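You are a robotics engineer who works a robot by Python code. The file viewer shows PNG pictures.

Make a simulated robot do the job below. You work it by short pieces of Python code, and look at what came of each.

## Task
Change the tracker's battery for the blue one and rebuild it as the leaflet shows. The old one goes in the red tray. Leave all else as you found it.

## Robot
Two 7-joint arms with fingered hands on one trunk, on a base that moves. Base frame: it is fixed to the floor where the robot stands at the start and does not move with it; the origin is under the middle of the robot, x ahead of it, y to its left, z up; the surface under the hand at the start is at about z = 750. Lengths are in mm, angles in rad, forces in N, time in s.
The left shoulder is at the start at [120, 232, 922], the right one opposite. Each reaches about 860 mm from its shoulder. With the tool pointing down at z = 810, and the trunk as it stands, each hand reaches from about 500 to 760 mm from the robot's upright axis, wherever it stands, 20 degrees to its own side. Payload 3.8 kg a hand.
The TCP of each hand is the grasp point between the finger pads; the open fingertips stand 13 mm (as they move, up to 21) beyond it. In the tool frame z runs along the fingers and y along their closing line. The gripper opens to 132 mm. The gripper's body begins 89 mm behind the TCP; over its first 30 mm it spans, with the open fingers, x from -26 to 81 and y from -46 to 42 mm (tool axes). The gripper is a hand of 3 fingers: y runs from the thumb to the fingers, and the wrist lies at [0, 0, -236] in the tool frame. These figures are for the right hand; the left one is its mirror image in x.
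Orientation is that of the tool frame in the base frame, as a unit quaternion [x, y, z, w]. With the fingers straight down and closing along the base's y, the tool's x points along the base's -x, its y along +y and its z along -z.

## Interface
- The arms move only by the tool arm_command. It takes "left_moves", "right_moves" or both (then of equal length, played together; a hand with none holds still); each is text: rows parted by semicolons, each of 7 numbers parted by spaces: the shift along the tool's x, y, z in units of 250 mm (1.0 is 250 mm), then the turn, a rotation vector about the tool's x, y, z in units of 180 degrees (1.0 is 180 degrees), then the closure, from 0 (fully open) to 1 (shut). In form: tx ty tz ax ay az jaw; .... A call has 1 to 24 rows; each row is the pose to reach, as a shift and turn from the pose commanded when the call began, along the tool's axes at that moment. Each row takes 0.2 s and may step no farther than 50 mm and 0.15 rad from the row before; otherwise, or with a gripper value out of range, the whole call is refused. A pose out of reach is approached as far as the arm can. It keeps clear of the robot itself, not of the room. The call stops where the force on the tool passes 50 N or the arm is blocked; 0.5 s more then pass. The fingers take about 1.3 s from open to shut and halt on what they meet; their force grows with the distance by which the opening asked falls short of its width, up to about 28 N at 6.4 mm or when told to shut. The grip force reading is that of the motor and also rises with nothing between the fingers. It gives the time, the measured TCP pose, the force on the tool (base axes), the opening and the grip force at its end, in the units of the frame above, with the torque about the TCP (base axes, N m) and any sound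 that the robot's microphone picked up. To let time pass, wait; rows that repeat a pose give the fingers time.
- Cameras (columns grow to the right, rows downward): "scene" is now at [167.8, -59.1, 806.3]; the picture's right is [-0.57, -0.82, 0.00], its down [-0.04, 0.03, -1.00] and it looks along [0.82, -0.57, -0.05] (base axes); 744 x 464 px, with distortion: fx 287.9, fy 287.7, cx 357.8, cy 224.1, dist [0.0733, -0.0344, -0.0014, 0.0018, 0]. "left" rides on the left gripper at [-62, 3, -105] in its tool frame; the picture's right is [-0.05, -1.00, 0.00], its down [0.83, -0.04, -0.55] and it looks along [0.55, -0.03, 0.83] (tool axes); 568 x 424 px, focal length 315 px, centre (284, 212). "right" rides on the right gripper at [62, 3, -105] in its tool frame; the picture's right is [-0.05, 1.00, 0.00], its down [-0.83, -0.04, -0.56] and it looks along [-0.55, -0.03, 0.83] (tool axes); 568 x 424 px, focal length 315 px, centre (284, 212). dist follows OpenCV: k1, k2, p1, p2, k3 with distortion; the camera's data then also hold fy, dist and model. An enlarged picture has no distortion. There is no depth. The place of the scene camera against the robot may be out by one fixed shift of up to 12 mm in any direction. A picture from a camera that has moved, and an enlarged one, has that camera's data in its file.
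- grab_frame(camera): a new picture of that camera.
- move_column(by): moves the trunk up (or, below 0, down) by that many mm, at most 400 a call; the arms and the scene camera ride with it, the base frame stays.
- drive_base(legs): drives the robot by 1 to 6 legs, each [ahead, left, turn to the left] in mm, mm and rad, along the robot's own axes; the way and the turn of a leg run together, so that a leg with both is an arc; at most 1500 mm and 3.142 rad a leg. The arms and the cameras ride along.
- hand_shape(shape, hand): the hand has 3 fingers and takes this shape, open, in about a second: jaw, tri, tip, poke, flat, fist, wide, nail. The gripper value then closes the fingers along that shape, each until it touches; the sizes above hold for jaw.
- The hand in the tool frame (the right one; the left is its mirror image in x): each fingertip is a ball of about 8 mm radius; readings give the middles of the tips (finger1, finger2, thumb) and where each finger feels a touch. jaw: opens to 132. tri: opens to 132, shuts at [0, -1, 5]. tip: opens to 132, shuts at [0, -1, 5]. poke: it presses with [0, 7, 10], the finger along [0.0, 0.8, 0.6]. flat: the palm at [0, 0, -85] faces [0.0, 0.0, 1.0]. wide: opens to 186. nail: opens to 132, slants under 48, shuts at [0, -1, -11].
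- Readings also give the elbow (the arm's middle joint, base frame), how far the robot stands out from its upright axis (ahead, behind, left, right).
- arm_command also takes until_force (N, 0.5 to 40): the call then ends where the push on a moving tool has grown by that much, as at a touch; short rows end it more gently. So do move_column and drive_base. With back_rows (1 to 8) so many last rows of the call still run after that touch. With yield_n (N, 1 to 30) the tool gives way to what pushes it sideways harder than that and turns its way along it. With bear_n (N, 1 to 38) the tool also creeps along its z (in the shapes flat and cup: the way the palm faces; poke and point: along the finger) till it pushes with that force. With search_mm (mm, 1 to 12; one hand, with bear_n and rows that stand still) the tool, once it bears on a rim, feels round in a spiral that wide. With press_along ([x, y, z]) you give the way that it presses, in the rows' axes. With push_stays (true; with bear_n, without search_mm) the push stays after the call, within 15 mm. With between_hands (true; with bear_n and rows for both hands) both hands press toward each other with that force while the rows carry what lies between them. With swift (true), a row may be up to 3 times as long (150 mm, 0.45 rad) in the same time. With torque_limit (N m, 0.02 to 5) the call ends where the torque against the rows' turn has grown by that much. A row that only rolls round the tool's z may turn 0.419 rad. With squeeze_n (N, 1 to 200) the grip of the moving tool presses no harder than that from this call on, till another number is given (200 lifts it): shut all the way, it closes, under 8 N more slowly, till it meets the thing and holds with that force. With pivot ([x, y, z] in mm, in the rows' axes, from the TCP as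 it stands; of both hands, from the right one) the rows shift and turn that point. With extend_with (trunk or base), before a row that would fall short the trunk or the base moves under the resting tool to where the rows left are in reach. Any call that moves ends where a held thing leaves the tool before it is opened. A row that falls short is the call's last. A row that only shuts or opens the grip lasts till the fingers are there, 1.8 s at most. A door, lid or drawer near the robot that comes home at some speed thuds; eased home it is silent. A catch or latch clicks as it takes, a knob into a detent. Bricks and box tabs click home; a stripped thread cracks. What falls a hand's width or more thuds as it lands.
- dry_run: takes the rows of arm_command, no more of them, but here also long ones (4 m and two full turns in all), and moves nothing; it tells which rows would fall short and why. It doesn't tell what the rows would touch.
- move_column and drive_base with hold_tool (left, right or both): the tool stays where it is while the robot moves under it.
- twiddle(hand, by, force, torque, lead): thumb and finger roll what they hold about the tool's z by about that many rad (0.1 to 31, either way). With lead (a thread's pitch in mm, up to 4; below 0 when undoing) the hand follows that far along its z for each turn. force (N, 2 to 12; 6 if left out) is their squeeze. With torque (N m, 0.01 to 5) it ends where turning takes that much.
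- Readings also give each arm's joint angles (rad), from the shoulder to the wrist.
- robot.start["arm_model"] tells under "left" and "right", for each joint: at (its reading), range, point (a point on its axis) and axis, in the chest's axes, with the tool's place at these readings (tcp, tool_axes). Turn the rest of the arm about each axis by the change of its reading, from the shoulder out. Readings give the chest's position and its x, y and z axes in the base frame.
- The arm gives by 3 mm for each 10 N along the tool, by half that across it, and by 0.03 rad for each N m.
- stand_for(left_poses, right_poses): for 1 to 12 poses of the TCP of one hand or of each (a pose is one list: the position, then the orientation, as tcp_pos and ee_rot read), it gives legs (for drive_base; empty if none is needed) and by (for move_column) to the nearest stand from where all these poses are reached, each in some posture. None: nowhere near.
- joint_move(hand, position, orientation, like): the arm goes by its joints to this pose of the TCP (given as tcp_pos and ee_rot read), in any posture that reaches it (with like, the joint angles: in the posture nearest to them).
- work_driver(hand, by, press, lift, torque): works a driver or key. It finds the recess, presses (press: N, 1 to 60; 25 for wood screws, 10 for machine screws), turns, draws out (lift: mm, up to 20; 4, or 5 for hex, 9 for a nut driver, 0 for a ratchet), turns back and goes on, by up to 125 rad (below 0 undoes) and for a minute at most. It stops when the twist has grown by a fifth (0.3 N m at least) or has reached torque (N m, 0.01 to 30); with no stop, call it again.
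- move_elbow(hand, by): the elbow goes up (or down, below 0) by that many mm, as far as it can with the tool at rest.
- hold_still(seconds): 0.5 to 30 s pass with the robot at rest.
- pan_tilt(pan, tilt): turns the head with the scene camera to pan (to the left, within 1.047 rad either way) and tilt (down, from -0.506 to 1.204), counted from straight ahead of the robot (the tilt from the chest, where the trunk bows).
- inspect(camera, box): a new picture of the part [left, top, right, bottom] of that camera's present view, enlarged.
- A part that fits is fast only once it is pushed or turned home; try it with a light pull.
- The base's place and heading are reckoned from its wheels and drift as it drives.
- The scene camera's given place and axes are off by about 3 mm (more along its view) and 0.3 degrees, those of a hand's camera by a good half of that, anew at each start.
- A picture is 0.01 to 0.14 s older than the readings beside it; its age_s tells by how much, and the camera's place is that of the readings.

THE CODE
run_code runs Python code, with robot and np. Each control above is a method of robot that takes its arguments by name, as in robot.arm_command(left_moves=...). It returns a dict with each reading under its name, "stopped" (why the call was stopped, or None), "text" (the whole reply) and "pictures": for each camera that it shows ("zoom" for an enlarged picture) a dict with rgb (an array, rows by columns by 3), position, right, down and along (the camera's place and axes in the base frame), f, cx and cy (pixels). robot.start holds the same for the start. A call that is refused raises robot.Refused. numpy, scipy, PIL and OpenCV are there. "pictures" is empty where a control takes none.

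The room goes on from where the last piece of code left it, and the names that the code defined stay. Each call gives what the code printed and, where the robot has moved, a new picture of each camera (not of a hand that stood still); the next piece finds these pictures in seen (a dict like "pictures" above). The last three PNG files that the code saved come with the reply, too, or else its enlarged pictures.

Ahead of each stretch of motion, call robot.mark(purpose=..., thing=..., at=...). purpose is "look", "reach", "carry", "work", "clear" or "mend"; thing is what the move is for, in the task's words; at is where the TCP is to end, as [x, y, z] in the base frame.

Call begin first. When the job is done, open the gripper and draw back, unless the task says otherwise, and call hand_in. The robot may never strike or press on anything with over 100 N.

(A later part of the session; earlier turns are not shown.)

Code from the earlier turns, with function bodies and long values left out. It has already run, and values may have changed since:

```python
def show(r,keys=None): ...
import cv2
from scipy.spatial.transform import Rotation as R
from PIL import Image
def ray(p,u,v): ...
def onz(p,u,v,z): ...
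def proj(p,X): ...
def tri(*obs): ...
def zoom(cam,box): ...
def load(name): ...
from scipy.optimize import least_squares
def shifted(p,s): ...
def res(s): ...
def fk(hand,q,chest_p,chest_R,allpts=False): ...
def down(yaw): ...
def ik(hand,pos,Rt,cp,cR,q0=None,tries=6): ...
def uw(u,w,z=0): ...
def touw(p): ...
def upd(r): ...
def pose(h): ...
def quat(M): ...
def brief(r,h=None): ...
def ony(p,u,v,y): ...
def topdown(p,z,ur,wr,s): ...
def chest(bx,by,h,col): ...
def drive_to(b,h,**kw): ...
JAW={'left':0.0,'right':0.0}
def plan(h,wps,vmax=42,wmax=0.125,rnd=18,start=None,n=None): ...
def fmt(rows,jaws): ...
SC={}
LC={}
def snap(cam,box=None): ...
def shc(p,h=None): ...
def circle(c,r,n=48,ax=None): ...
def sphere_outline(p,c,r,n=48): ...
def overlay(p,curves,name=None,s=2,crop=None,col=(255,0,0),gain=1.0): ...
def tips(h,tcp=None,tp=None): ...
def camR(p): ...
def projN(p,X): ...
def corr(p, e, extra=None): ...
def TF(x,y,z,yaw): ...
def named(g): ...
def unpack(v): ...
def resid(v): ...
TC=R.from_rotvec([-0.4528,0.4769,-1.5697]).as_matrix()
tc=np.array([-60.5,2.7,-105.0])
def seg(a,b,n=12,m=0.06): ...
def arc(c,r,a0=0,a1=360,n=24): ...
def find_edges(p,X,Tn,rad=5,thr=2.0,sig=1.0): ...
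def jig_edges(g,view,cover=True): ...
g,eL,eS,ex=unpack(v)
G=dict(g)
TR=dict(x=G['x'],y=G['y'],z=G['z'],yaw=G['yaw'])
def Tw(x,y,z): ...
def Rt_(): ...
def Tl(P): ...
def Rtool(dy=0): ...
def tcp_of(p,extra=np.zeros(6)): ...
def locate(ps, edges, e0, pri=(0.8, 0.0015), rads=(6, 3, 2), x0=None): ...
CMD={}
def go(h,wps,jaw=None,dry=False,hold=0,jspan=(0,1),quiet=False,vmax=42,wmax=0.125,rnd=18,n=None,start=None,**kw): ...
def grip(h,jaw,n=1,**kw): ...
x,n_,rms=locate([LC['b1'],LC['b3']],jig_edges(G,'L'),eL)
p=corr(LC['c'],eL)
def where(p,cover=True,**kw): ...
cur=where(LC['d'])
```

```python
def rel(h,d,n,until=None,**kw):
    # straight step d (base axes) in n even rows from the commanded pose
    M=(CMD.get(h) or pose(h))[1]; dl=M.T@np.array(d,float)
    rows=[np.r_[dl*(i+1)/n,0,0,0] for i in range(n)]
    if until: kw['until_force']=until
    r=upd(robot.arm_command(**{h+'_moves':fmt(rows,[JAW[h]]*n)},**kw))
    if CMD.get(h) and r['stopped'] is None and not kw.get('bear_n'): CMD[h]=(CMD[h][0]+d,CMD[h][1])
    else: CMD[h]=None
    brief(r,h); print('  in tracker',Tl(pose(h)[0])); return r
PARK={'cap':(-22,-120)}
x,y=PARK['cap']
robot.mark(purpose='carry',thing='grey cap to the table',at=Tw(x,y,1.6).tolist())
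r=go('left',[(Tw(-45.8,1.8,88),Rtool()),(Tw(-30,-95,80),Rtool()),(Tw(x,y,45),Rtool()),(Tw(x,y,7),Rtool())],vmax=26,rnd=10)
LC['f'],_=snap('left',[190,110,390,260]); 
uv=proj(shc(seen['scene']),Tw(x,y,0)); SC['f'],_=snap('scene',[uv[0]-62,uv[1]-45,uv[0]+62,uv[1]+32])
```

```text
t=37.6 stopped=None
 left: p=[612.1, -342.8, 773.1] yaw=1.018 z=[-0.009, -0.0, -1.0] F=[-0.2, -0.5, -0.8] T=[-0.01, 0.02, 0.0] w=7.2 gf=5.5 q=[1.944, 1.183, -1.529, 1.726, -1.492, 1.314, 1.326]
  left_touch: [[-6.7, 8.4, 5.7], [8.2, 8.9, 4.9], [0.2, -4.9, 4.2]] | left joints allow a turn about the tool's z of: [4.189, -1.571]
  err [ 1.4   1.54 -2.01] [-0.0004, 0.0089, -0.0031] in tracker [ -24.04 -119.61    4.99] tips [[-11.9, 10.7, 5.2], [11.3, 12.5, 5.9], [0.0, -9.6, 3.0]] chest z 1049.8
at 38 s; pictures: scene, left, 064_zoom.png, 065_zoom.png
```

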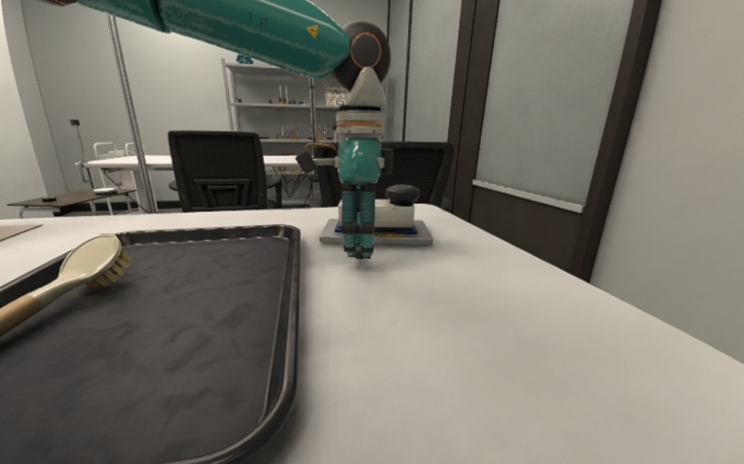

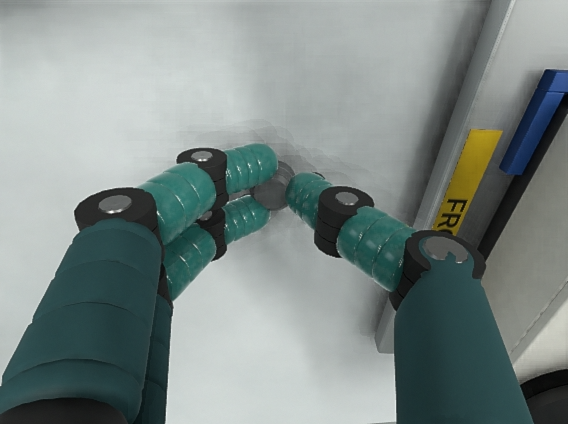

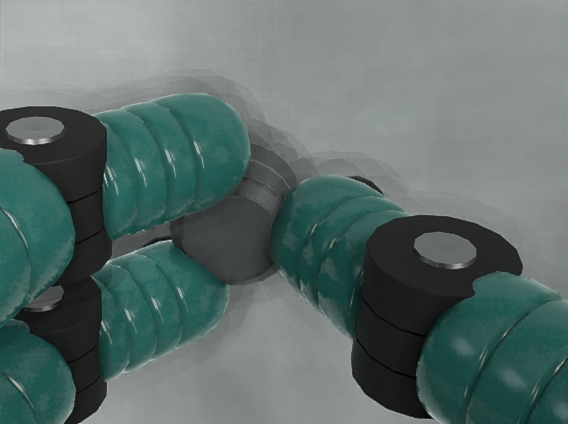

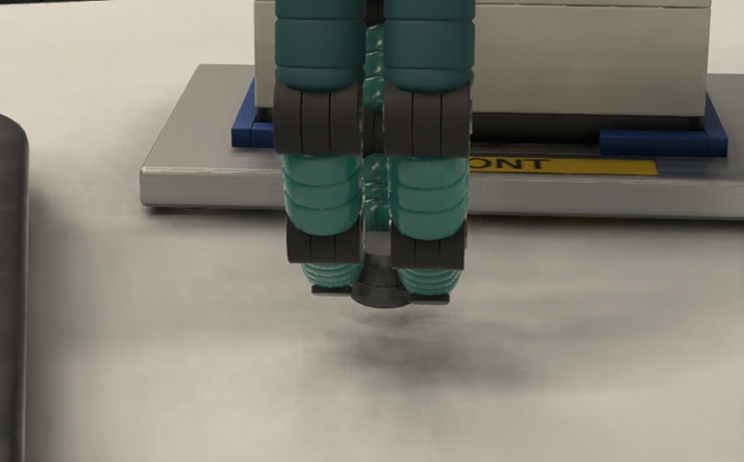

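```python
r=rel('left',[0,0,-10],10,until=2)
print(r['text'].split('\n')[-3:])
SC['g'],_=snap('scene',[uv[0]-62,uv[1]-45,uv[0]+62,uv[1]+32])
```

```text
t=40.4 stopped=stopped in row 10 (left hand): the force on the tool changed by as much as was asked; the commanded pose now lies on the row's line, as far along as the tool got
 left: p=[611.4, -343.4, 765.7] yaw=1.017 z=[-0.008, -0.002, -1.0] F=[1.0, 0.5, 1.4] T=[0.0, 0.01, 0.0] w=5.9 gf=5.4 q=[1.93, 1.176, -1.532, 1.723, -1.504, 1.3, 1.328]
  left_touch: [[-7.6, 7.4, 4.9], [8.1, 9.1, 5.5], [1.3, -4.8, 4.1]] | left joints allow a turn about the tool's z of: [4.189, -1.571] | stopped in row 10 (left hand): the force on the tool changed by as much as was asked; the commanded pose now lies on the row's line, as far along as the tool got
  in tracker [ -23.17 -119.89   -2.41]
['chest axes: [[0.5329, -0.6941, -0.484], [0.7932, 0.609, 0.0], [0.2947, -0.3839, 0.8751]]', 'head pan, tilt: [0.421, 0.302]', "stopped in row 10 (left hand): the force on the tool changed by as much as was asked; the commanded pose now lies on the row's line, as far along as the tool got"]
at 40 s; pictures: scene, left, 068_zoom.png
```

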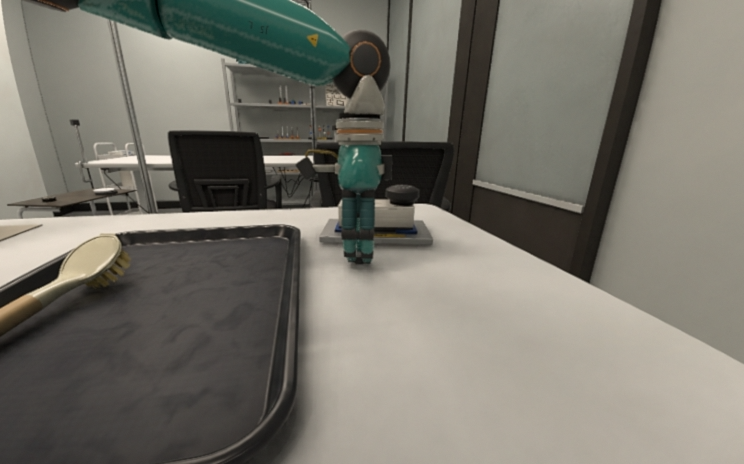

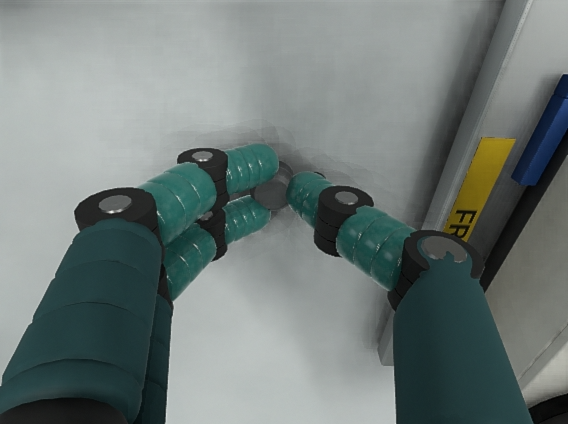

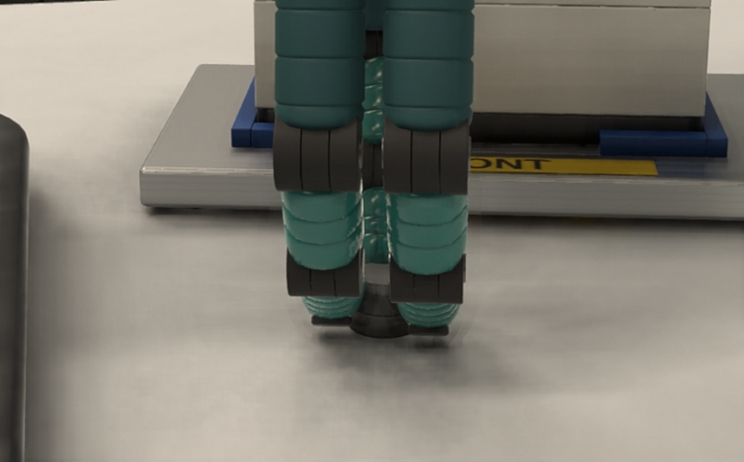

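```python
PARKZ={'cap':Tl(pose('left')[0])}
robot.mark(purpose='clear',thing='grey cap',at=Tw(-23,-120,40).tolist())
r=grip('left',0.78)
robot.mark(purpose='reach',thing='black dial on the tracker',at=Tw(45.8,0.5,100).tolist())
r=go('left',[(Tw(-23,-120,60),Rtool()),(Tw(0,-80,108),Rtool()),(Tw(45.8,0.5,112),Rtool()),(Tw(45.8,0.5,98),Rtool())],jaw=0.45,jspan=(0.25,0.8),vmax=32,rnd=14)
LC['h'],_=snap('left',[170,0,400,230]); SC['h'],_=snap('scene',[314,172,438,249]); SC['h2'],_=snap('scene',[314,222,438,299])
```

```text
t=41.8 stopped=None
 left: p=[611.4, -343.5, 765.3] yaw=1.017 z=[-0.008, -0.002, -1.0] F=[-0.1, -1.1, -0.4] T=[0.01, 0.01, -0.01] w=28.8 gf=0.1 q=[1.929, 1.176, -1.532, 1.723, -1.504, 1.3, 1.328]
  left joints allow a turn about the tool's z of: [4.189, -1.571]
  tips [[-12.3, 22.7, 6.3], [12.8, 22.8, 5.2], [0.3, -22.9, 4.3]]
t=44.3 stopped=None
 left: p=[676.2, -464.9, 867.2] yaw=1.015 z=[0.003, 0.002, -1.0] F=[-0.2, 0.2, -0.6] T=[0.01, -0.02, 0.0] w=73.1 gf=0.0 q=[2.103, 0.803, -1.445, 0.887, -1.408, 1.578, 0.904]
  left joints allow a turn about the tool's z of: [3.84, -2.094]
  err [-1.79  0.22  1.09] [0.002, -0.0035, -0.0058] in tracker [46.54 -1.14 99.09] tips [[-12.5, 43.7, 5.9], [12.1, 42.7, 6.1], [-0.3, -44.8, 2.6]] chest z 1049.8
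at 44 s; pictures: scene, left, 072_zoom.png, 073_zoom.png, 074_zoom.png
```

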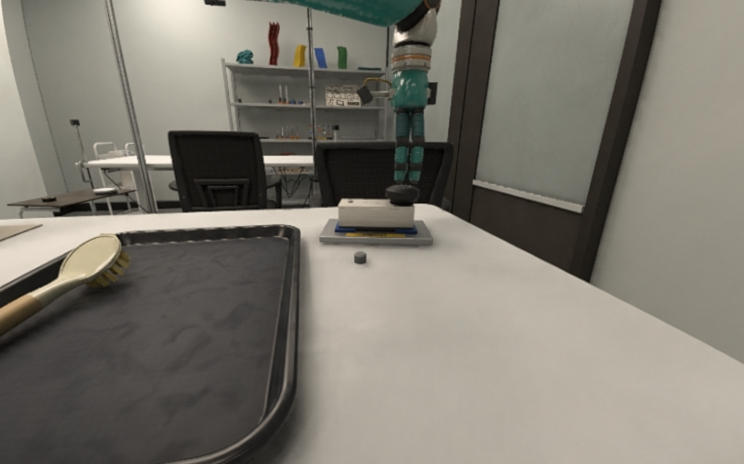

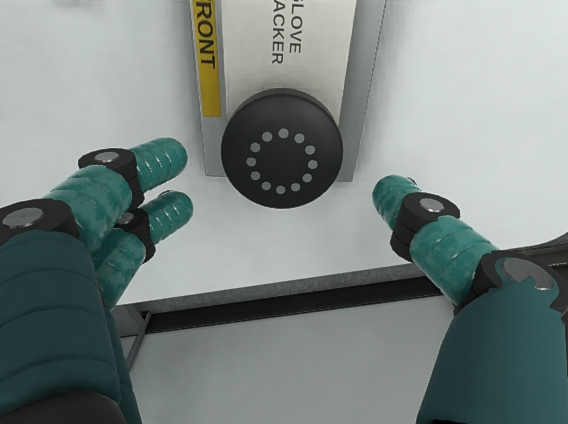

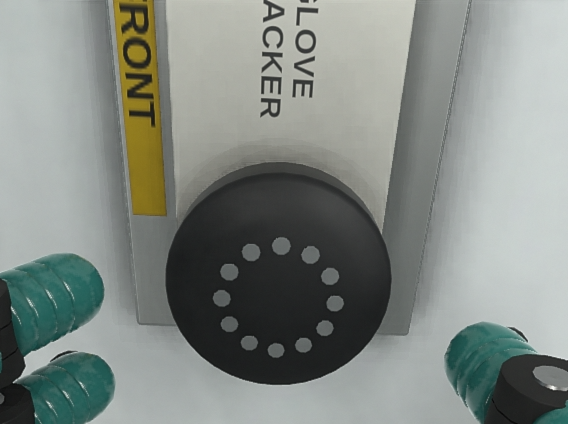

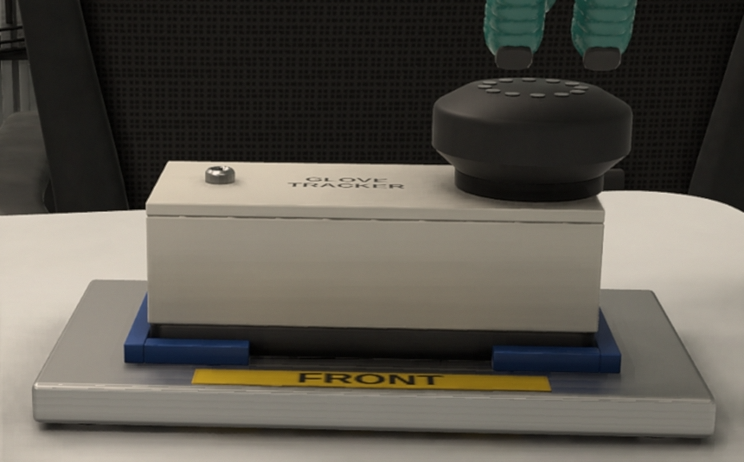

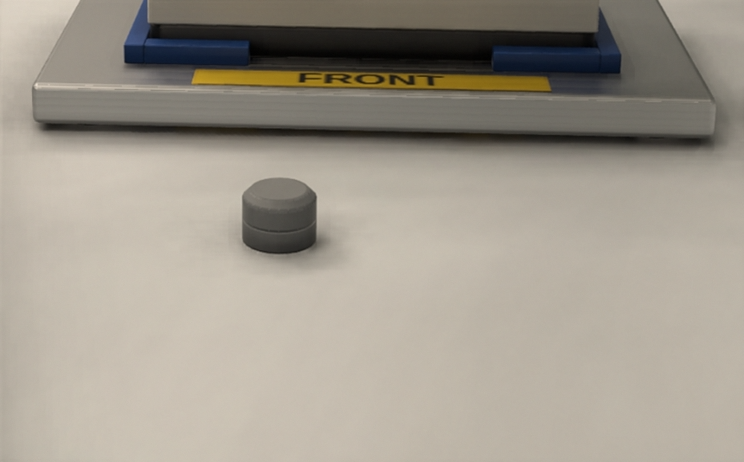

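```python
def scam(p,cover=True):
    x,n_,rms=locate([p],jig_edges(G,'S',cover),eS,pri=(1.0,0.001),rads=(8,4,2)); p['x']=x; print('scene fit',x[:3],n_,round(rms,2)); return corr(p,eS,x)
def lcam(p): return corr(p,eL,p.get('x'))
def onY(p,u,v,Y):
    o,d=ray(p,u,v); o=Tl(o); d=d@Rt_(); return o+d*(Y-o[1])/d[1]
def onZ(p,u,v,Zv):
    o,d=ray(p,u,v); o=Tl(o); d=d@Rt_(); return o+d*(Zv-o[2])/d[2]
cur=where(LC['h']); sh=scam(SC['h'])
X,e=tri((lcam(LC['h']),279,299),(sh,532,87)); print('dial top',Tl(X),e)
print('dial sides',onY(sh,432,120,0),onY(sh,633,122,0),'band',onY(sh,432,105,0),onY(sh,432,143,0),'ring',onY(sh,455,186,0),onY(sh,604,189,0))
print('screw',onY(sh,205,179,0),onY(sh,235,180,0),onY(sh,220,168,0))
q=lcam(LC['h']); print('dial y',onZ(q,166,275,66),onZ(q,391,285,66))
DX=Tl(X)[0]
robot.mark(purpose='reach',thing='black dial on the tracker',at=Tw(DX,0.5,66.5).tolist())
r=go('left',[(Tw(DX,0.5,66.5),Rtool())],start=cur,vmax=14)
LC['i'],_=snap('left',[170,40,400,270]); cur=where(LC['i'])
```

```text
PnP tcp [ 46.42  -0.   100.74] rot [-0.0002, 0.0047, -0.0005] | cam-read [46.94  0.39 99.72] | read [46.54 -1.14 99.09] | n 56 rms 0.54
scene fit [-0.03  0.17 -0.01] 155 0.77
dial top [44.83  0.08 74.89] [0.3239803456710315, 0.32398034567099576]
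dial sides [16.62  0.   64.99] [74.68  0.   65.2 ] band [16.48  0.   69.41] [16.83  0.   58.18] ring [23.98  0.   45.42] [67.54  0.   45.21]
screw [-49.98   0.    46.37] [-41.05   0.    46.2 ] [-45.49   0.    49.77]
dial y [ 43.37 -28.54  66.  ] [43.31 28.67 66.  ]
t=45.6 stopped=None
 left: p=[679.2, -464.5, 832.1] yaw=1.015 z=[0.003, 0.002, -1.0] F=[0.4, 0.7, -0.2] T=[0.01, -0.02, 0.02] w=73.1 gf=0.1 q=[2.047, 0.799, -1.452, 0.902, -1.426, 1.518, 0.909]
  left joints allow a turn about the tool's z of: [3.84, -2.094]
  err [ 0.71 -0.2  -2.51] [0.002, -0.0035, -0.0058] in tracker [44.63  1.21 63.99] tips [[-12.5, 43.7, 5.9], [12.1, 42.7, 6.1], [-0.3, -44.8, 2.6]] chest z 1049.8
PnP tcp [44.91  1.11 65.59] rot [0.0009, 0.0053, -0.0024] | cam-read [45.19  0.32 63.67] | read [44.63  1.21 63.99] | n 44 rms 0.47
at 46 s; pictures: scene, left, 077_zoom.png
```

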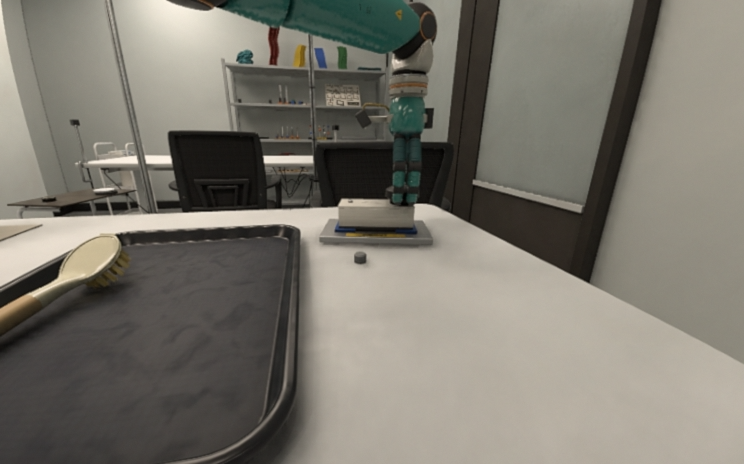

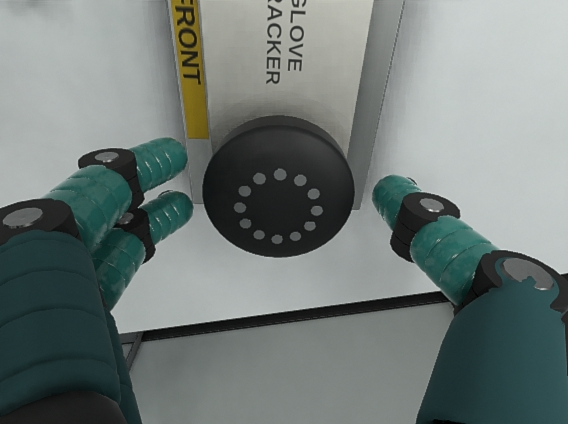

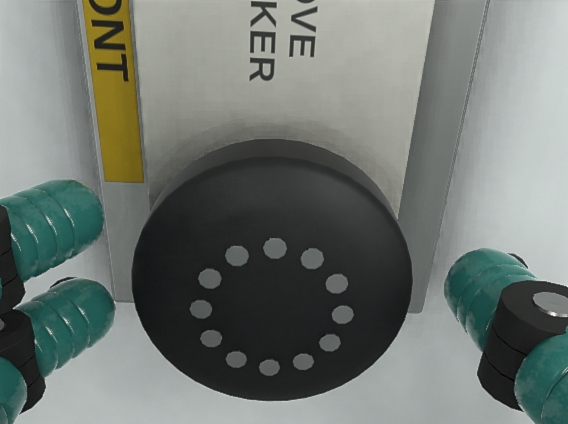

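```python
robot.mark(purpose='work',thing='black dial: grip and pull off',at=Tw(DX,0.5,76).tolist())
r=grip('left',1.0,squeeze_n=16)
LC['j'],_=snap('left',[170,40,400,270]); cur=where(LC['j']); DIALGRIP=Tl(cur[0])
r=rel('left',[0,0,10],5,until=18)
LC['k'],_=snap('left',[170,40,400,270]); SC['k'],_=snap('scene',[314,172,438,249])
```

```text
t=47.3 stopped=None
 left: p=[679.6, -464.5, 831.9] yaw=1.018 z=[0.005, 0.003, -1.0] F=[0.3, 0.2, -0.1] T=[0.02, -0.01, 0.06] w=50.2 gf=16.4 q=[2.047, 0.799, -1.452, 0.902, -1.426, 1.518, 0.909]
  left_touch: [[-9.2, 28.4, 5.9], [9.4, 27.8, 5.5], [0.2, -27.0, 3.7]] | left joints allow a turn about the tool's z of: [3.84, -2.094]
  tips [[-12.2, 34.1, 4.9], [12.0, 33.7, 4.9], [0.2, -33.3, 4.4]]
PnP tcp [44.83  1.28 65.29] rot [0.0019, 0.0048, -0.0014] | cam-read [45.    0.61 63.5 ] | read [44.42  1.55 63.79] | n 37 rms 0.42
t=48.7 stopped=None
 left: p=[678.5, -464.0, 841.4] yaw=1.024 z=[0.005, -0.004, -1.0] F=[0.1, -0.3, -2.1] T=[-0.05, 0.01, -0.04] w=49.9 gf=15.8 q=[2.061, 0.813, -1.447, 0.918, -1.422, 1.529, 0.923]
  left_touch: [[-8.8, 28.2, 6.1], [8.8, 28.5, 6.5], [0.6, -27.8, 3.8]] | left joints allow a turn about the tool's z of: [3.84, -2.094]
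  in tracker [44.57  0.35 73.29]
at 49 s; pictures: scene, left, 080_zoom.png, 082_zoom.png, 083_zoom.png
```

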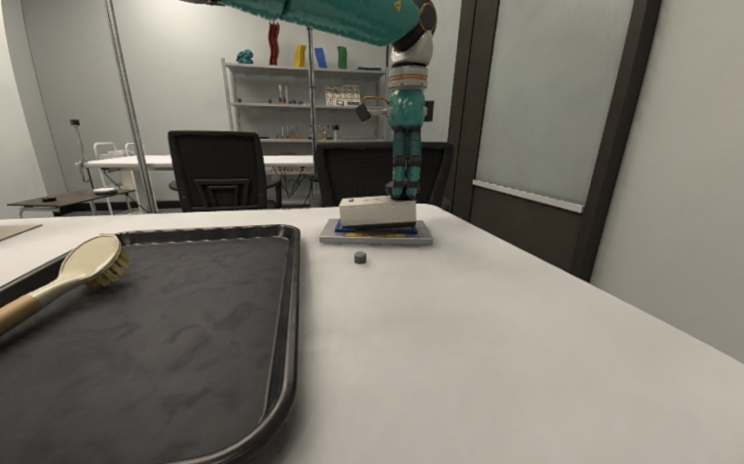

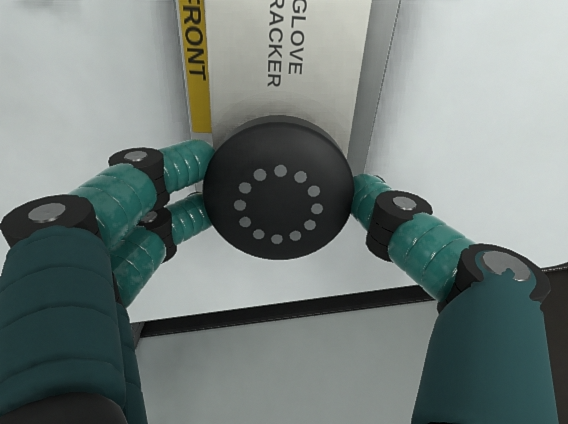

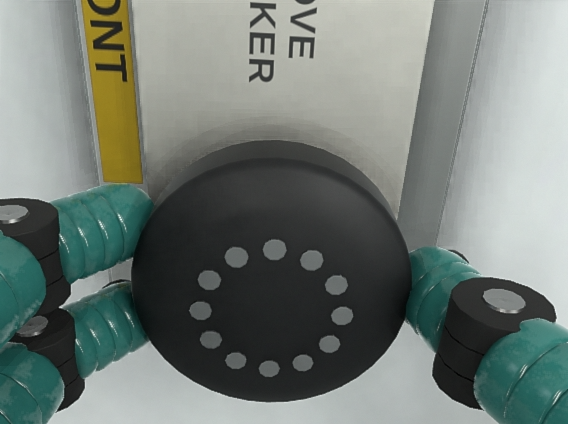

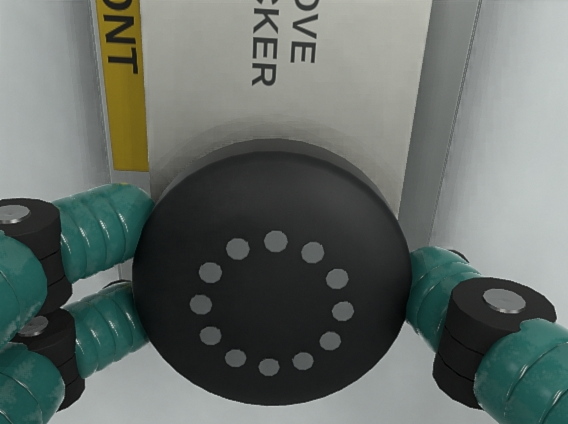

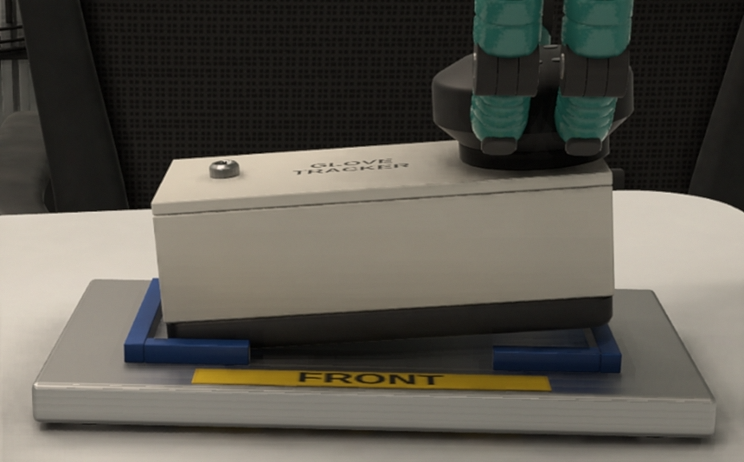

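```python
def relpath(h,ds,frame=None,**kw):
    # rows given as steps in tracker axes from the commanded pose
    M=(CMD.get(h) or pose(h))[1]; Fm=Rt_() if frame is None else frame
    rows=[np.r_[M.T@Fm@np.array(d,float),0,0,0] for d in ds]
    r=upd(robot.arm_command(**{h+'_moves':fmt(rows,[JAW[h]]*len(rows))},**kw))
    if CMD.get(h) and r['stopped'] is None and not kw.get('bear_n'): CMD[h]=(CMD[h][0]+Fm@np.array(ds[-1],float),CMD[h][1])
    else: CMD[h]=None
    brief(r,h); print('  in tracker',Tl(pose(h)[0])); return r
robot.mark(purpose='mend',thing='tracker back into its nest',at=Tw(DX,0.5,66).tolist())
r=relpath('left',[(-1.2,0,-0.8),(-2.2,0,-2),(-2.4,0,-3.5),(-2.1,0,-5),(-1.5,0,-6.5),(-0.8,0,-8),(-0.2,0,-9.3),(0,0,-10.2)],until_force=6)
SC['l'],_=snap('scene',[314,172,438,249]); LC['l'],_=snap('left',[170,40,400,270]); cur=where(LC['l'])
Image.fromarray(cv2.resize(load('011_zoom')['rgb'][40:260,90:380],None,fx=4,fy=4,interpolation=cv2.INTER_CUBIC)).save('ov.png')
Image.fromarray(SC['l']['rgb']).save('ov2.png')
```

```text
t=50.8 stopped=stopped in row 8 (left hand): the force on the tool changed by as much as was asked; the commanded pose now lies on the row's line, as far along as the tool got
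 left: p=[679.7, -462.5, 836.9] yaw=1.022 z=[0.004, -0.003, -1.0] F=[1.0, 0.1, 0.1] T=[-0.02, 0.02, -0.01] w=49.9 gf=15.9 q=[2.053, 0.813, -1.447, 0.918, -1.426, 1.524, 0.918]
  left_touch: [[-8.4, 28.1, 5.4], [9.3, 28.3, 6.2], [-0.2, -27.3, 3.6]] | left joints allow a turn about the tool's z of: [3.84, -2.094] | stopped in row 8 (left hand): the force on the tool changed by as much as was asked; the commanded pose now lies on the row's line, as far along as the tool got
  in tracker [42.67  0.59 68.79]
PnP tcp [42.82  0.49 69.29] rot [0.0024, -0.0007, 0.0029] | cam-read [42.88  1.43 67.94] | read [42.67  0.59 68.79] | n 36 rms 0.93
at 51 s; pictures: scene, left, ov.png, ov2.png
```

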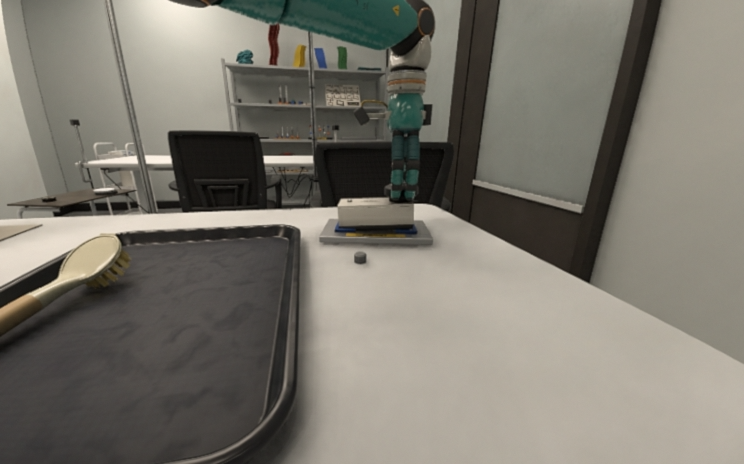

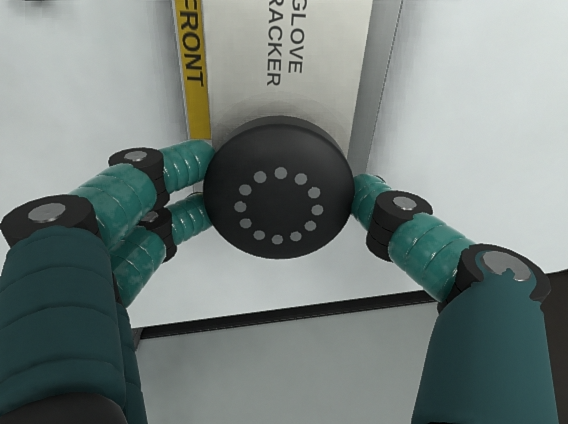

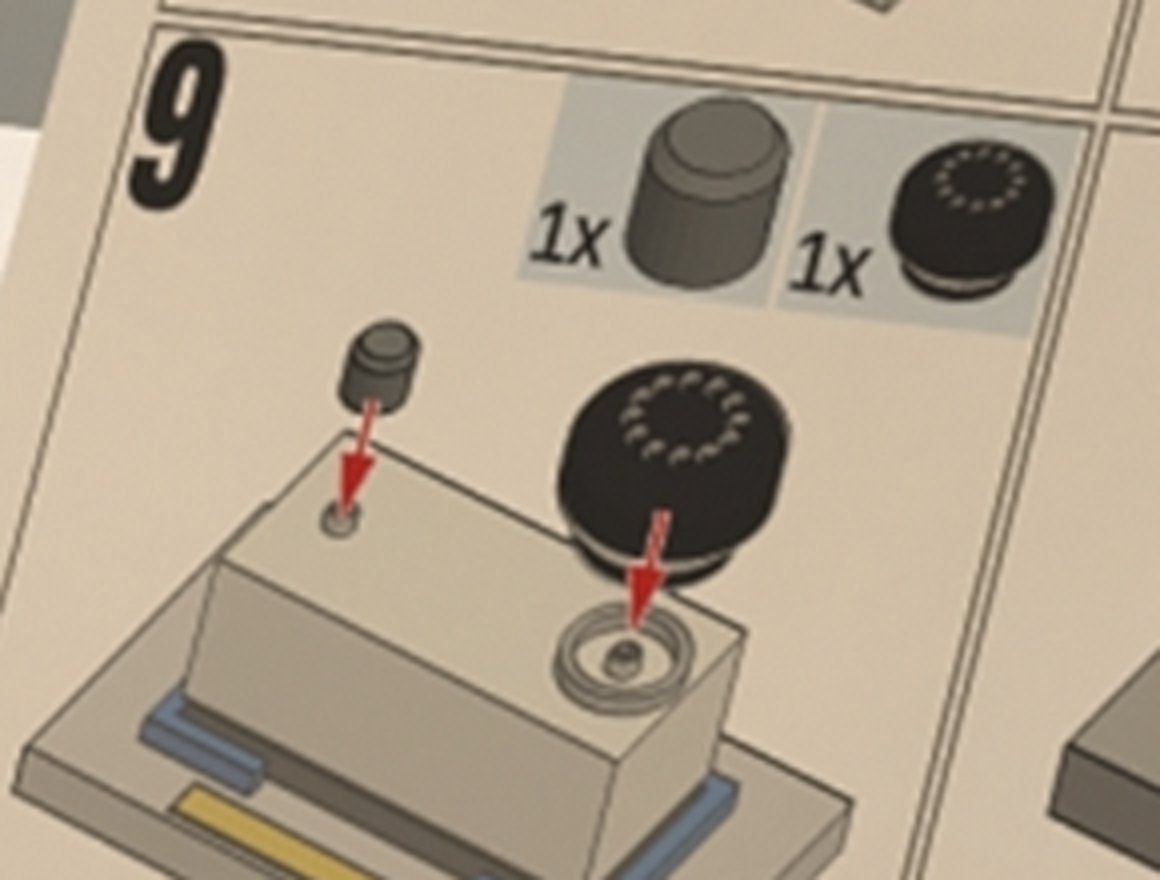

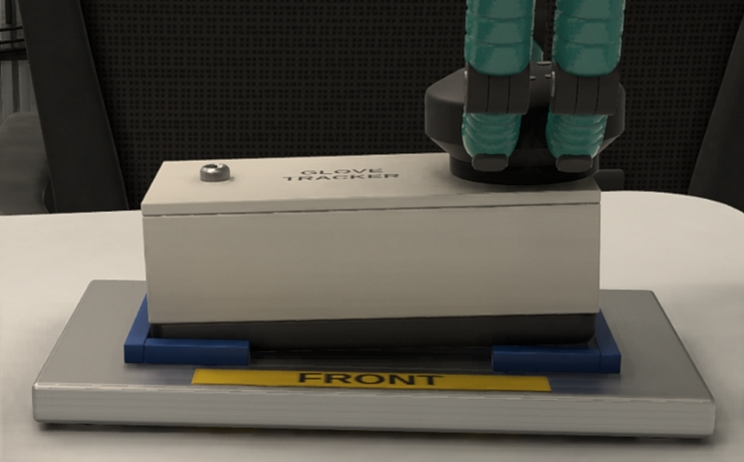

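```python
a,_=snap('scene',[385,205,435,240]); b_,_=snap('scene',[318,205,368,240])
a=LC['l']; 
ov=np.hstack([LC['j']['rgb'],LC['l']['rgb']]); Image.fromarray(cv2.resize(ov,None,fx=1.5,fy=1.5,interpolation=cv2.INTER_CUBIC)).save('ov.png')
Image.fromarray(snap('scene',[385,205,435,240])[0]['rgb']).save('ov2.png'); Image.fromarray(b_['rgb']).save('ov3.png')
```

```text
at 51 s; pictures: ov.png, ov2.png, ov3.png
```

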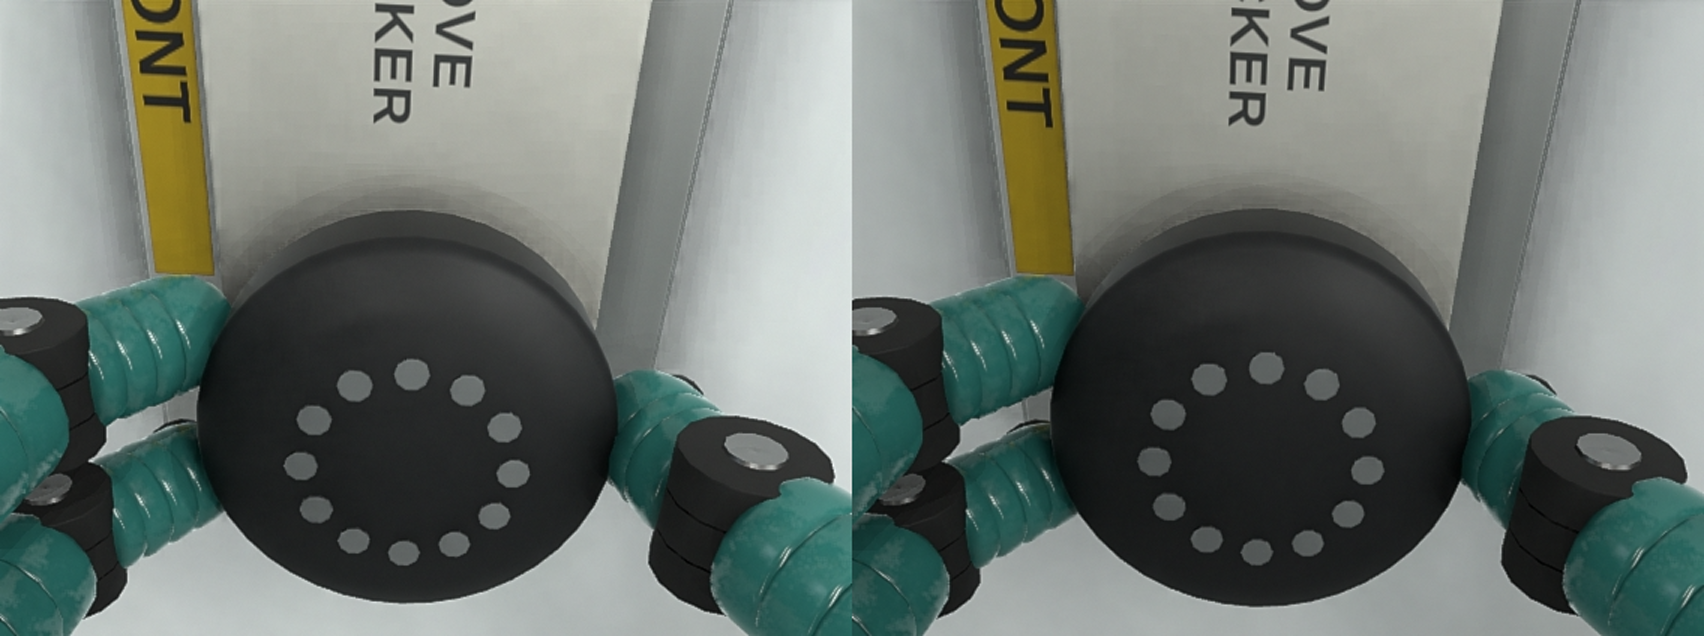

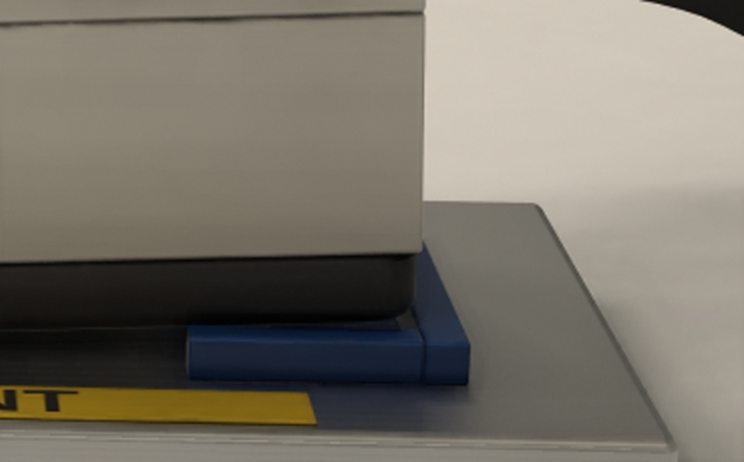

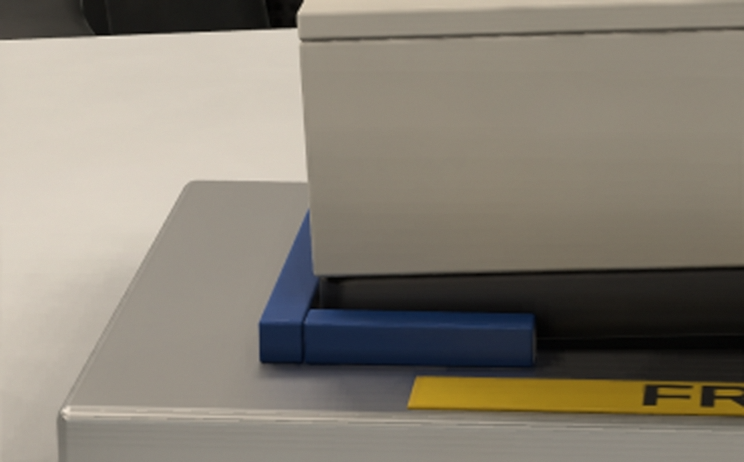

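```python
r=relpath('left',[(0.1,0.5,0.3),(0.3,1.1,0.3),(0.6,1.3,-0.5),(1.0,1.3,-1.5),(1.4,1.2,-2.5),(1.8,1.0,-3.5),(2.0,0.9,-4.5),(2.0,0.9,-5)],until_force=6)
SC['m'],_=snap('scene',[314,172,438,249]); LC['m'],_=snap('left',[170,40,400,270]); cur=where(LC['m'])
```

```text
t=52.8 stopped=stopped in row 7 (left hand): the force on the tool changed by as much as was asked; the commanded pose now lies on the row's line, as far along as the tool got
 left: p=[679.1, -463.3, 837.1] yaw=1.027 z=[0.002, -0.003, -1.0] F=[0.5, 1.5, -0.3] T=[0.0, 0.06, 0.01] w=49.9 gf=15.9 q=[2.053, 0.806, -1.447, 0.908, -1.426, 1.524, 0.915]
  left_touch: [[-9.3, 28.1, 5.8], [9.3, 28.3, 5.3], [-0.4, -27.0, 4.6]] | left joints allow a turn about the tool's z of: [3.84, -2.094] | stopped in row 7 (left hand): the force on the tool changed by as much as was asked; the commanded pose now lies on the row's line, as far along as the tool got
  in tracker [43.66  0.49 68.99]
PnP tcp [44.52  0.81 68.79] rot [0.0033, 0.0016, 0.0032] | cam-read [44.67  1.02 69.51] | read [43.66  0.49 68.99] | n 35 rms 0.64
at 53 s; pictures: scene, 093_zoom.png, 094_zoom.png
```

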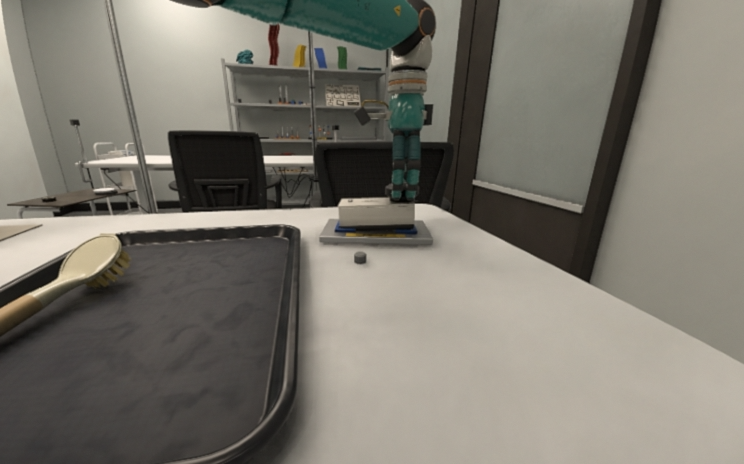

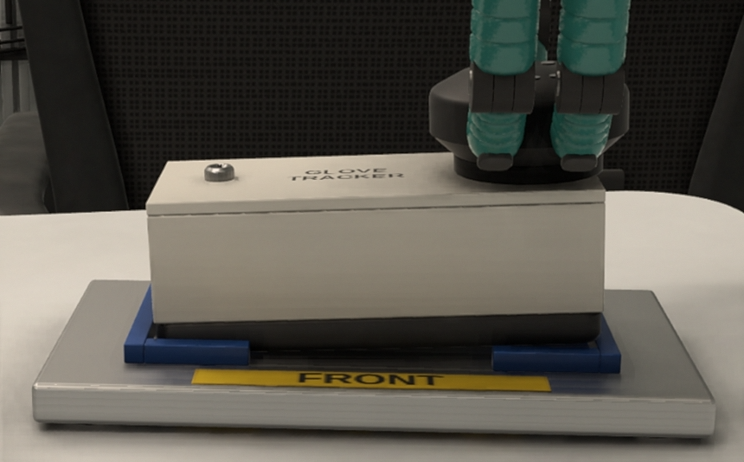

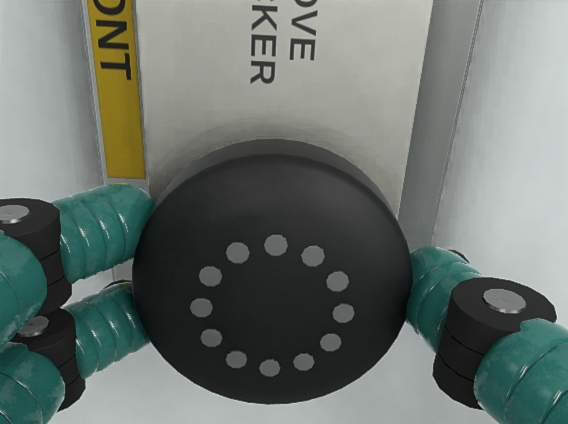

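```python
def cover_edges(view,g=G):
    cx,cy,z0,z1=[g[k] for k in('cx','cy','cz0','cz1')]
    if view=='L': E=[seg((-30,-cy,z1),(22,-cy,z1),20),seg((-30,cy,z1),(25,cy,z1),20)]
    else: E=[seg((-cx,-cy,z0),(cx,-cy,z0),30),seg((-cx,-cy,z0),(-cx,-cy,z1),14),seg((cx,-cy,z0),(cx,-cy,z1),14),seg((-cx,cy,z1),(12,cy,z1),16),seg((-cx,-cy,z1),(-cx,cy,z1),8),seg((-cx,-cy,z1-3.2),(cx,-cy,z1-3.2),0)]
    return np.vstack([e[0] for e in E]),np.vstack([e[1] for e in E])
def fit_rigid(views,x0,pri=None,rads=(8,4,2),center=(0,0,0),thr=2.0):
    # views: (corrected camera, (points, tangents) in the part's frame); x: shift and turn in the tracker frame
    x=np.array(x0,float); x00=x.copy(); c=np.array(center,float); pri=np.array(pri if pri is not None else [3,3,3,.05,.05,.05])
    def W(x,X): return ((X-c)@R.from_rotvec(x[3:]).as_matrix().T+c+x[:3])@Rt_().T+[TR['x'],TR['y'],TR['z']]
    for rad in rads:
        Rr=Rt_()@R.from_rotvec(x[3:]).as_matrix()
        obs=[find_edges(q,W(x,X),Tn@Rr.T,rad,thr) for q,(X,Tn) in views]
        def rs(x):
            out=[]
            for (q,(X,Tn)),(m,nv,ok) in zip(views,obs):
                e=((projN(q,W(x,X))-m)*nv).sum(1)[ok]/max(0.6,rad/4); out+=list(np.sign(e)*np.sqrt(np.log1p(e*e))*0.6)
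            return np.r_[out,(x-x00)/pri]
        f=least_squares(rs,x,x_scale=np.r_[[1]*3,[0.01]*3]); x=f.x
    print('fit',np.round(x[:3],2).tolist(),np.round(x[3:],4).tolist(),'n',[int(o[2].sum()) for o in obs],'rms',round(float(np.sqrt(np.mean(f.fun[:-6]**2))/0.6),2))
    return x,(lambda X:W(x,np.atleast_2d(X)))
def jig_only_L():
    g=G; lx,l0,l1=g['lx'],g['ly0'],g['ly1']
    E=[seg((-lx,l0,0),(lx,l0,0),40),seg((lx,l0,0),(lx,l1,0),6,.2),seg((-20,JY,0),(70,JY,0),30)]
    return np.vstack([e[0] for e in E]),np.vstack([e[1] for e in E])
JY=onZ(lcam(LC['j']),470,80,0)[1]; print(JY)
for kl,ks,x0 in [('j','h',[0]*6),('l','l',[-0.5,0,2.8,0,-0.024,0]),('m','m',[0.8,0,2.8,0,-0.024,0])]:
    xl,n_,rms=locate([LC[kl]],jig_only_L(),eL,pri=(1.0,0.002),rads=(6,3,2),x0=LC[kl]['x']); ql=corr(LC[kl],eL,xl); print(kl,Tl(tcp_of(LC[kl],xl)[0]),n_,rms)
    qs=scam(SC[ks],cover=False)
    x,W=fit_rigid([(ql,cover_edges('L')),(qs,cover_edges('S'))],x0)
    print('  bottom corners',[np.round(Tl(W(np.array([sx*63.5,sy*28,0.]))[0])-[sx*63.5,sy*28,0],2).tolist() for sx in(-1,1) for sy in (-1,1)])
```

```text
52.81200529052699
j [45.01  1.03 64.2 ] 44 0.21184532859800992
scene fit [-0.02  0.08 -0.46] 95 0.82
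fit [-0.01, -0.69, -0.01] [-0.0027, 0.0016, 0.0015] n [21, 81] rms 0.59
  bottom corners [[0.04, -0.78, 0.17], [-0.05, -0.79, 0.02], [0.04, -0.6, -0.04], [-0.05, -0.6, -0.18]]
l [42.87  0.46 69.14] 48 0.23946176075666484
scene fit [ 0.04  0.04 -0.42] 95 0.83
fit [0.67, -1.0, 3.0] [-0.0023, -0.0443, 0.0018] n [22, 81] rms 0.58
  bottom corners [[0.78, -1.12, 0.25], [0.68, -1.12, 0.12], [0.65, -0.88, 5.88], [0.56, -0.88, 5.74]]
m [44.35  1.   69.18] 50 0.22645445336314085
scene fit [ 0.01  0.05 -0.45] 95 0.84
fit [1.98, -0.61, 3.05] [-0.0026, -0.0449, 0.0041] n [19, 82] rms 0.47
  bottom corners [[2.16, -0.88, 0.27], [1.93, -0.88, 0.12], [2.03, -0.35, 5.97], [1.8, -0.35, 5.82]]
at 53 s; pictures: none, as the robot has not moved
```

```python
r=relpath('left',[(-0.8,0,0.6),(-1.8,-0.1,0.7),(-2.4,-0.2,0.5),(-2.4,-0.2,-0.3),(-2.3,-0.2,-1.2),(-2.0,-0.2,-2.1),(-1.3,-0.2,-3.0),(-0.5,-0.2,-4.0),(0.2,-0.2,-4.9),(0.5,-0.2,-5.6)],until_force=6)
SC['n'],_=snap('scene',[314,172,438,249]); LC['n'],_=snap('left',[170,40,400,270])
def coverpose(kl,ks,x0):
    xl,n_,rms=locate([LC[kl]],jig_only_L(),eL,pri=(1.0,0.002),rads=(10,5,3,2)); ql=corr(LC[kl],eL,xl); LC[kl]['x']=xl; print('tcp',Tl(tcp_of(LC[kl],xl)[0]),n_,rms)
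    qs=scam(SC[ks],cover=False)
    x,W=fit_rigid([(ql,cover_edges('L')),(qs,cover_edges('S'))],x0)
    print('  bottom corners',[np.round(Tl(W(np.array([sx*63.5,sy*28,0.]))[0])-[sx*63.5,sy*28,0],2).tolist() for sx in(-1,1) for sy in (-1,1)])
coverpose('n','n',[0,-0.6,0.5,0,-0.008,0])
```

```text
t=54.9 stopped=stopped in row 8 (left hand): the force on the tool changed by as much as was asked; the commanded pose now lies on the row's line, as far along as the tool got
 left: p=[681.0, -463.1, 836.9] yaw=1.027 z=[0.002, -0.003, -1.0] F=[-0.1, 0.5, 3.1] T=[-0.02, 0.06, 0.01] w=49.9 gf=15.6 q=[2.051, 0.812, -1.447, 0.915, -1.426, 1.524, 0.916]
  left_touch: [[-9.2, 28.3, 5.7], [9.4, 27.8, 6.0], [1.3, -26.6, 3.8]] | left joints allow a turn about the tool's z of: [3.84, -2.094] | stopped in row 8 (left hand): the force on the tool changed by as much as was asked; the commanded pose now lies on the row's line, as far along as the tool got
  in tracker [42.5   2.01 68.79]
tcp [41.88  1.   69.01] 46 0.2160284179304616
scene fit [ 0.02  0.07 -0.36] 96 0.84
fit [0.39, -0.58, 2.97] [-0.0027, -0.0438, 0.0047] n [20, 82] rms 0.47
  bottom corners [[0.58, -0.88, 0.26], [0.32, -0.88, 0.1], [0.46, -0.27, 5.83], [0.2, -0.27, 5.67]]
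at 55 s; pictures: scene, 097_zoom.png, 098_zoom.png
```

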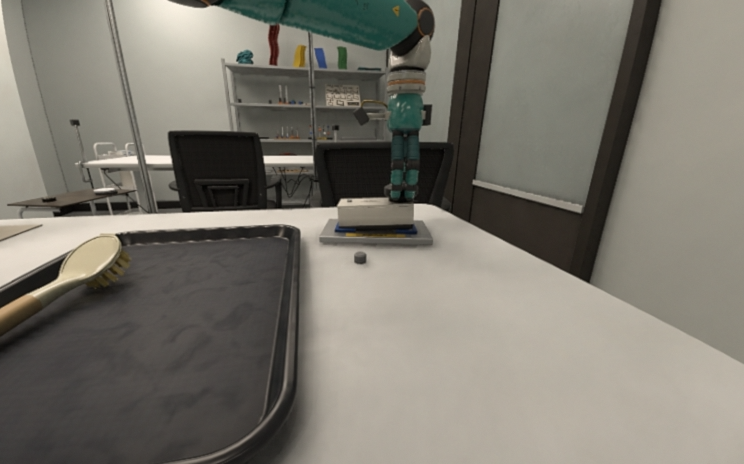

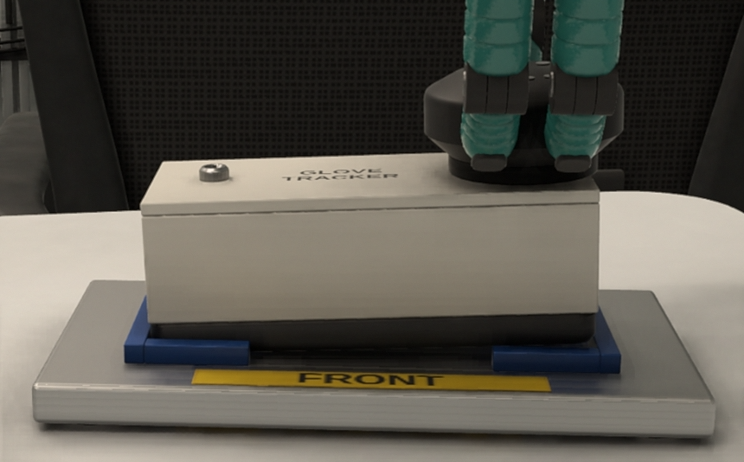

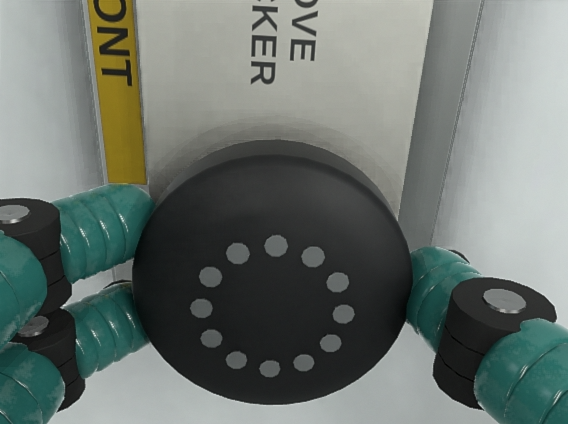

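```python
zs=[1.0,1.4,1.3,1.15,1.0,0.85,0.7,0.55,0.4,0.2,0.0,-0.25,-0.5,-0.9,-1.4,-2.0,-2.7,-3.4,-4.0,-4.5]
ys=[0,-0.6,-1.3,-1.6,-1.0,-0.2,0.6,0.9,0.3,-0.5,-1.3,-1.4,-0.8,-0.1,0.2,-0.1,-0.3,-0.3,-0.3,-0.3]
xs=[-0.3]+[-0.6]*12+[-0.4,-0.1,0.3,0.9,1.6,2.2,2.6]
r=relpath('left',list(zip(xs,ys,zs)),until_force=8)
SC['o'],_=snap('scene',[314,172,438,249]); LC['o'],_=snap('left',[170,40,400,270])
coverpose('o','o',[0,-0.6,1.5,0,-0.022,0])
```

```text
t=59.2 stopped=None
 left: p=[680.0, -464.6, 832.2] yaw=1.019 z=[0.003, -0.001, -1.0] F=[-1.3, 1.6, 3.0] T=[0.06, 0.04, 0.0] w=49.9 gf=16.1 q=[2.044, 0.803, -1.447, 0.906, -1.429, 1.518, 0.915]
  left_touch: [[-9.1, 27.3, 6.0], [10.1, 27.9, 6.2], [0.8, -27.1, 3.8]] | left joints allow a turn about the tool's z of: [3.84, -2.094]
  in tracker [44.3   1.94 64.09]
tcp [43.81  0.66 64.2 ] 46 0.28385187520434535
scene fit [ 0.06  0.1  -0.32] 95 0.85
fit [-0.24, -1.03, 0.11] [-0.0025, 0.0005, -0.0001] n [22, 82] rms 0.44
  bottom corners [[-0.25, -1.02, 0.22], [-0.24, -1.02, 0.08], [-0.25, -1.03, 0.15], [-0.24, -1.03, 0.01]]
at 59 s; pictures: scene, left, 101_zoom.png, 102_zoom.png
```

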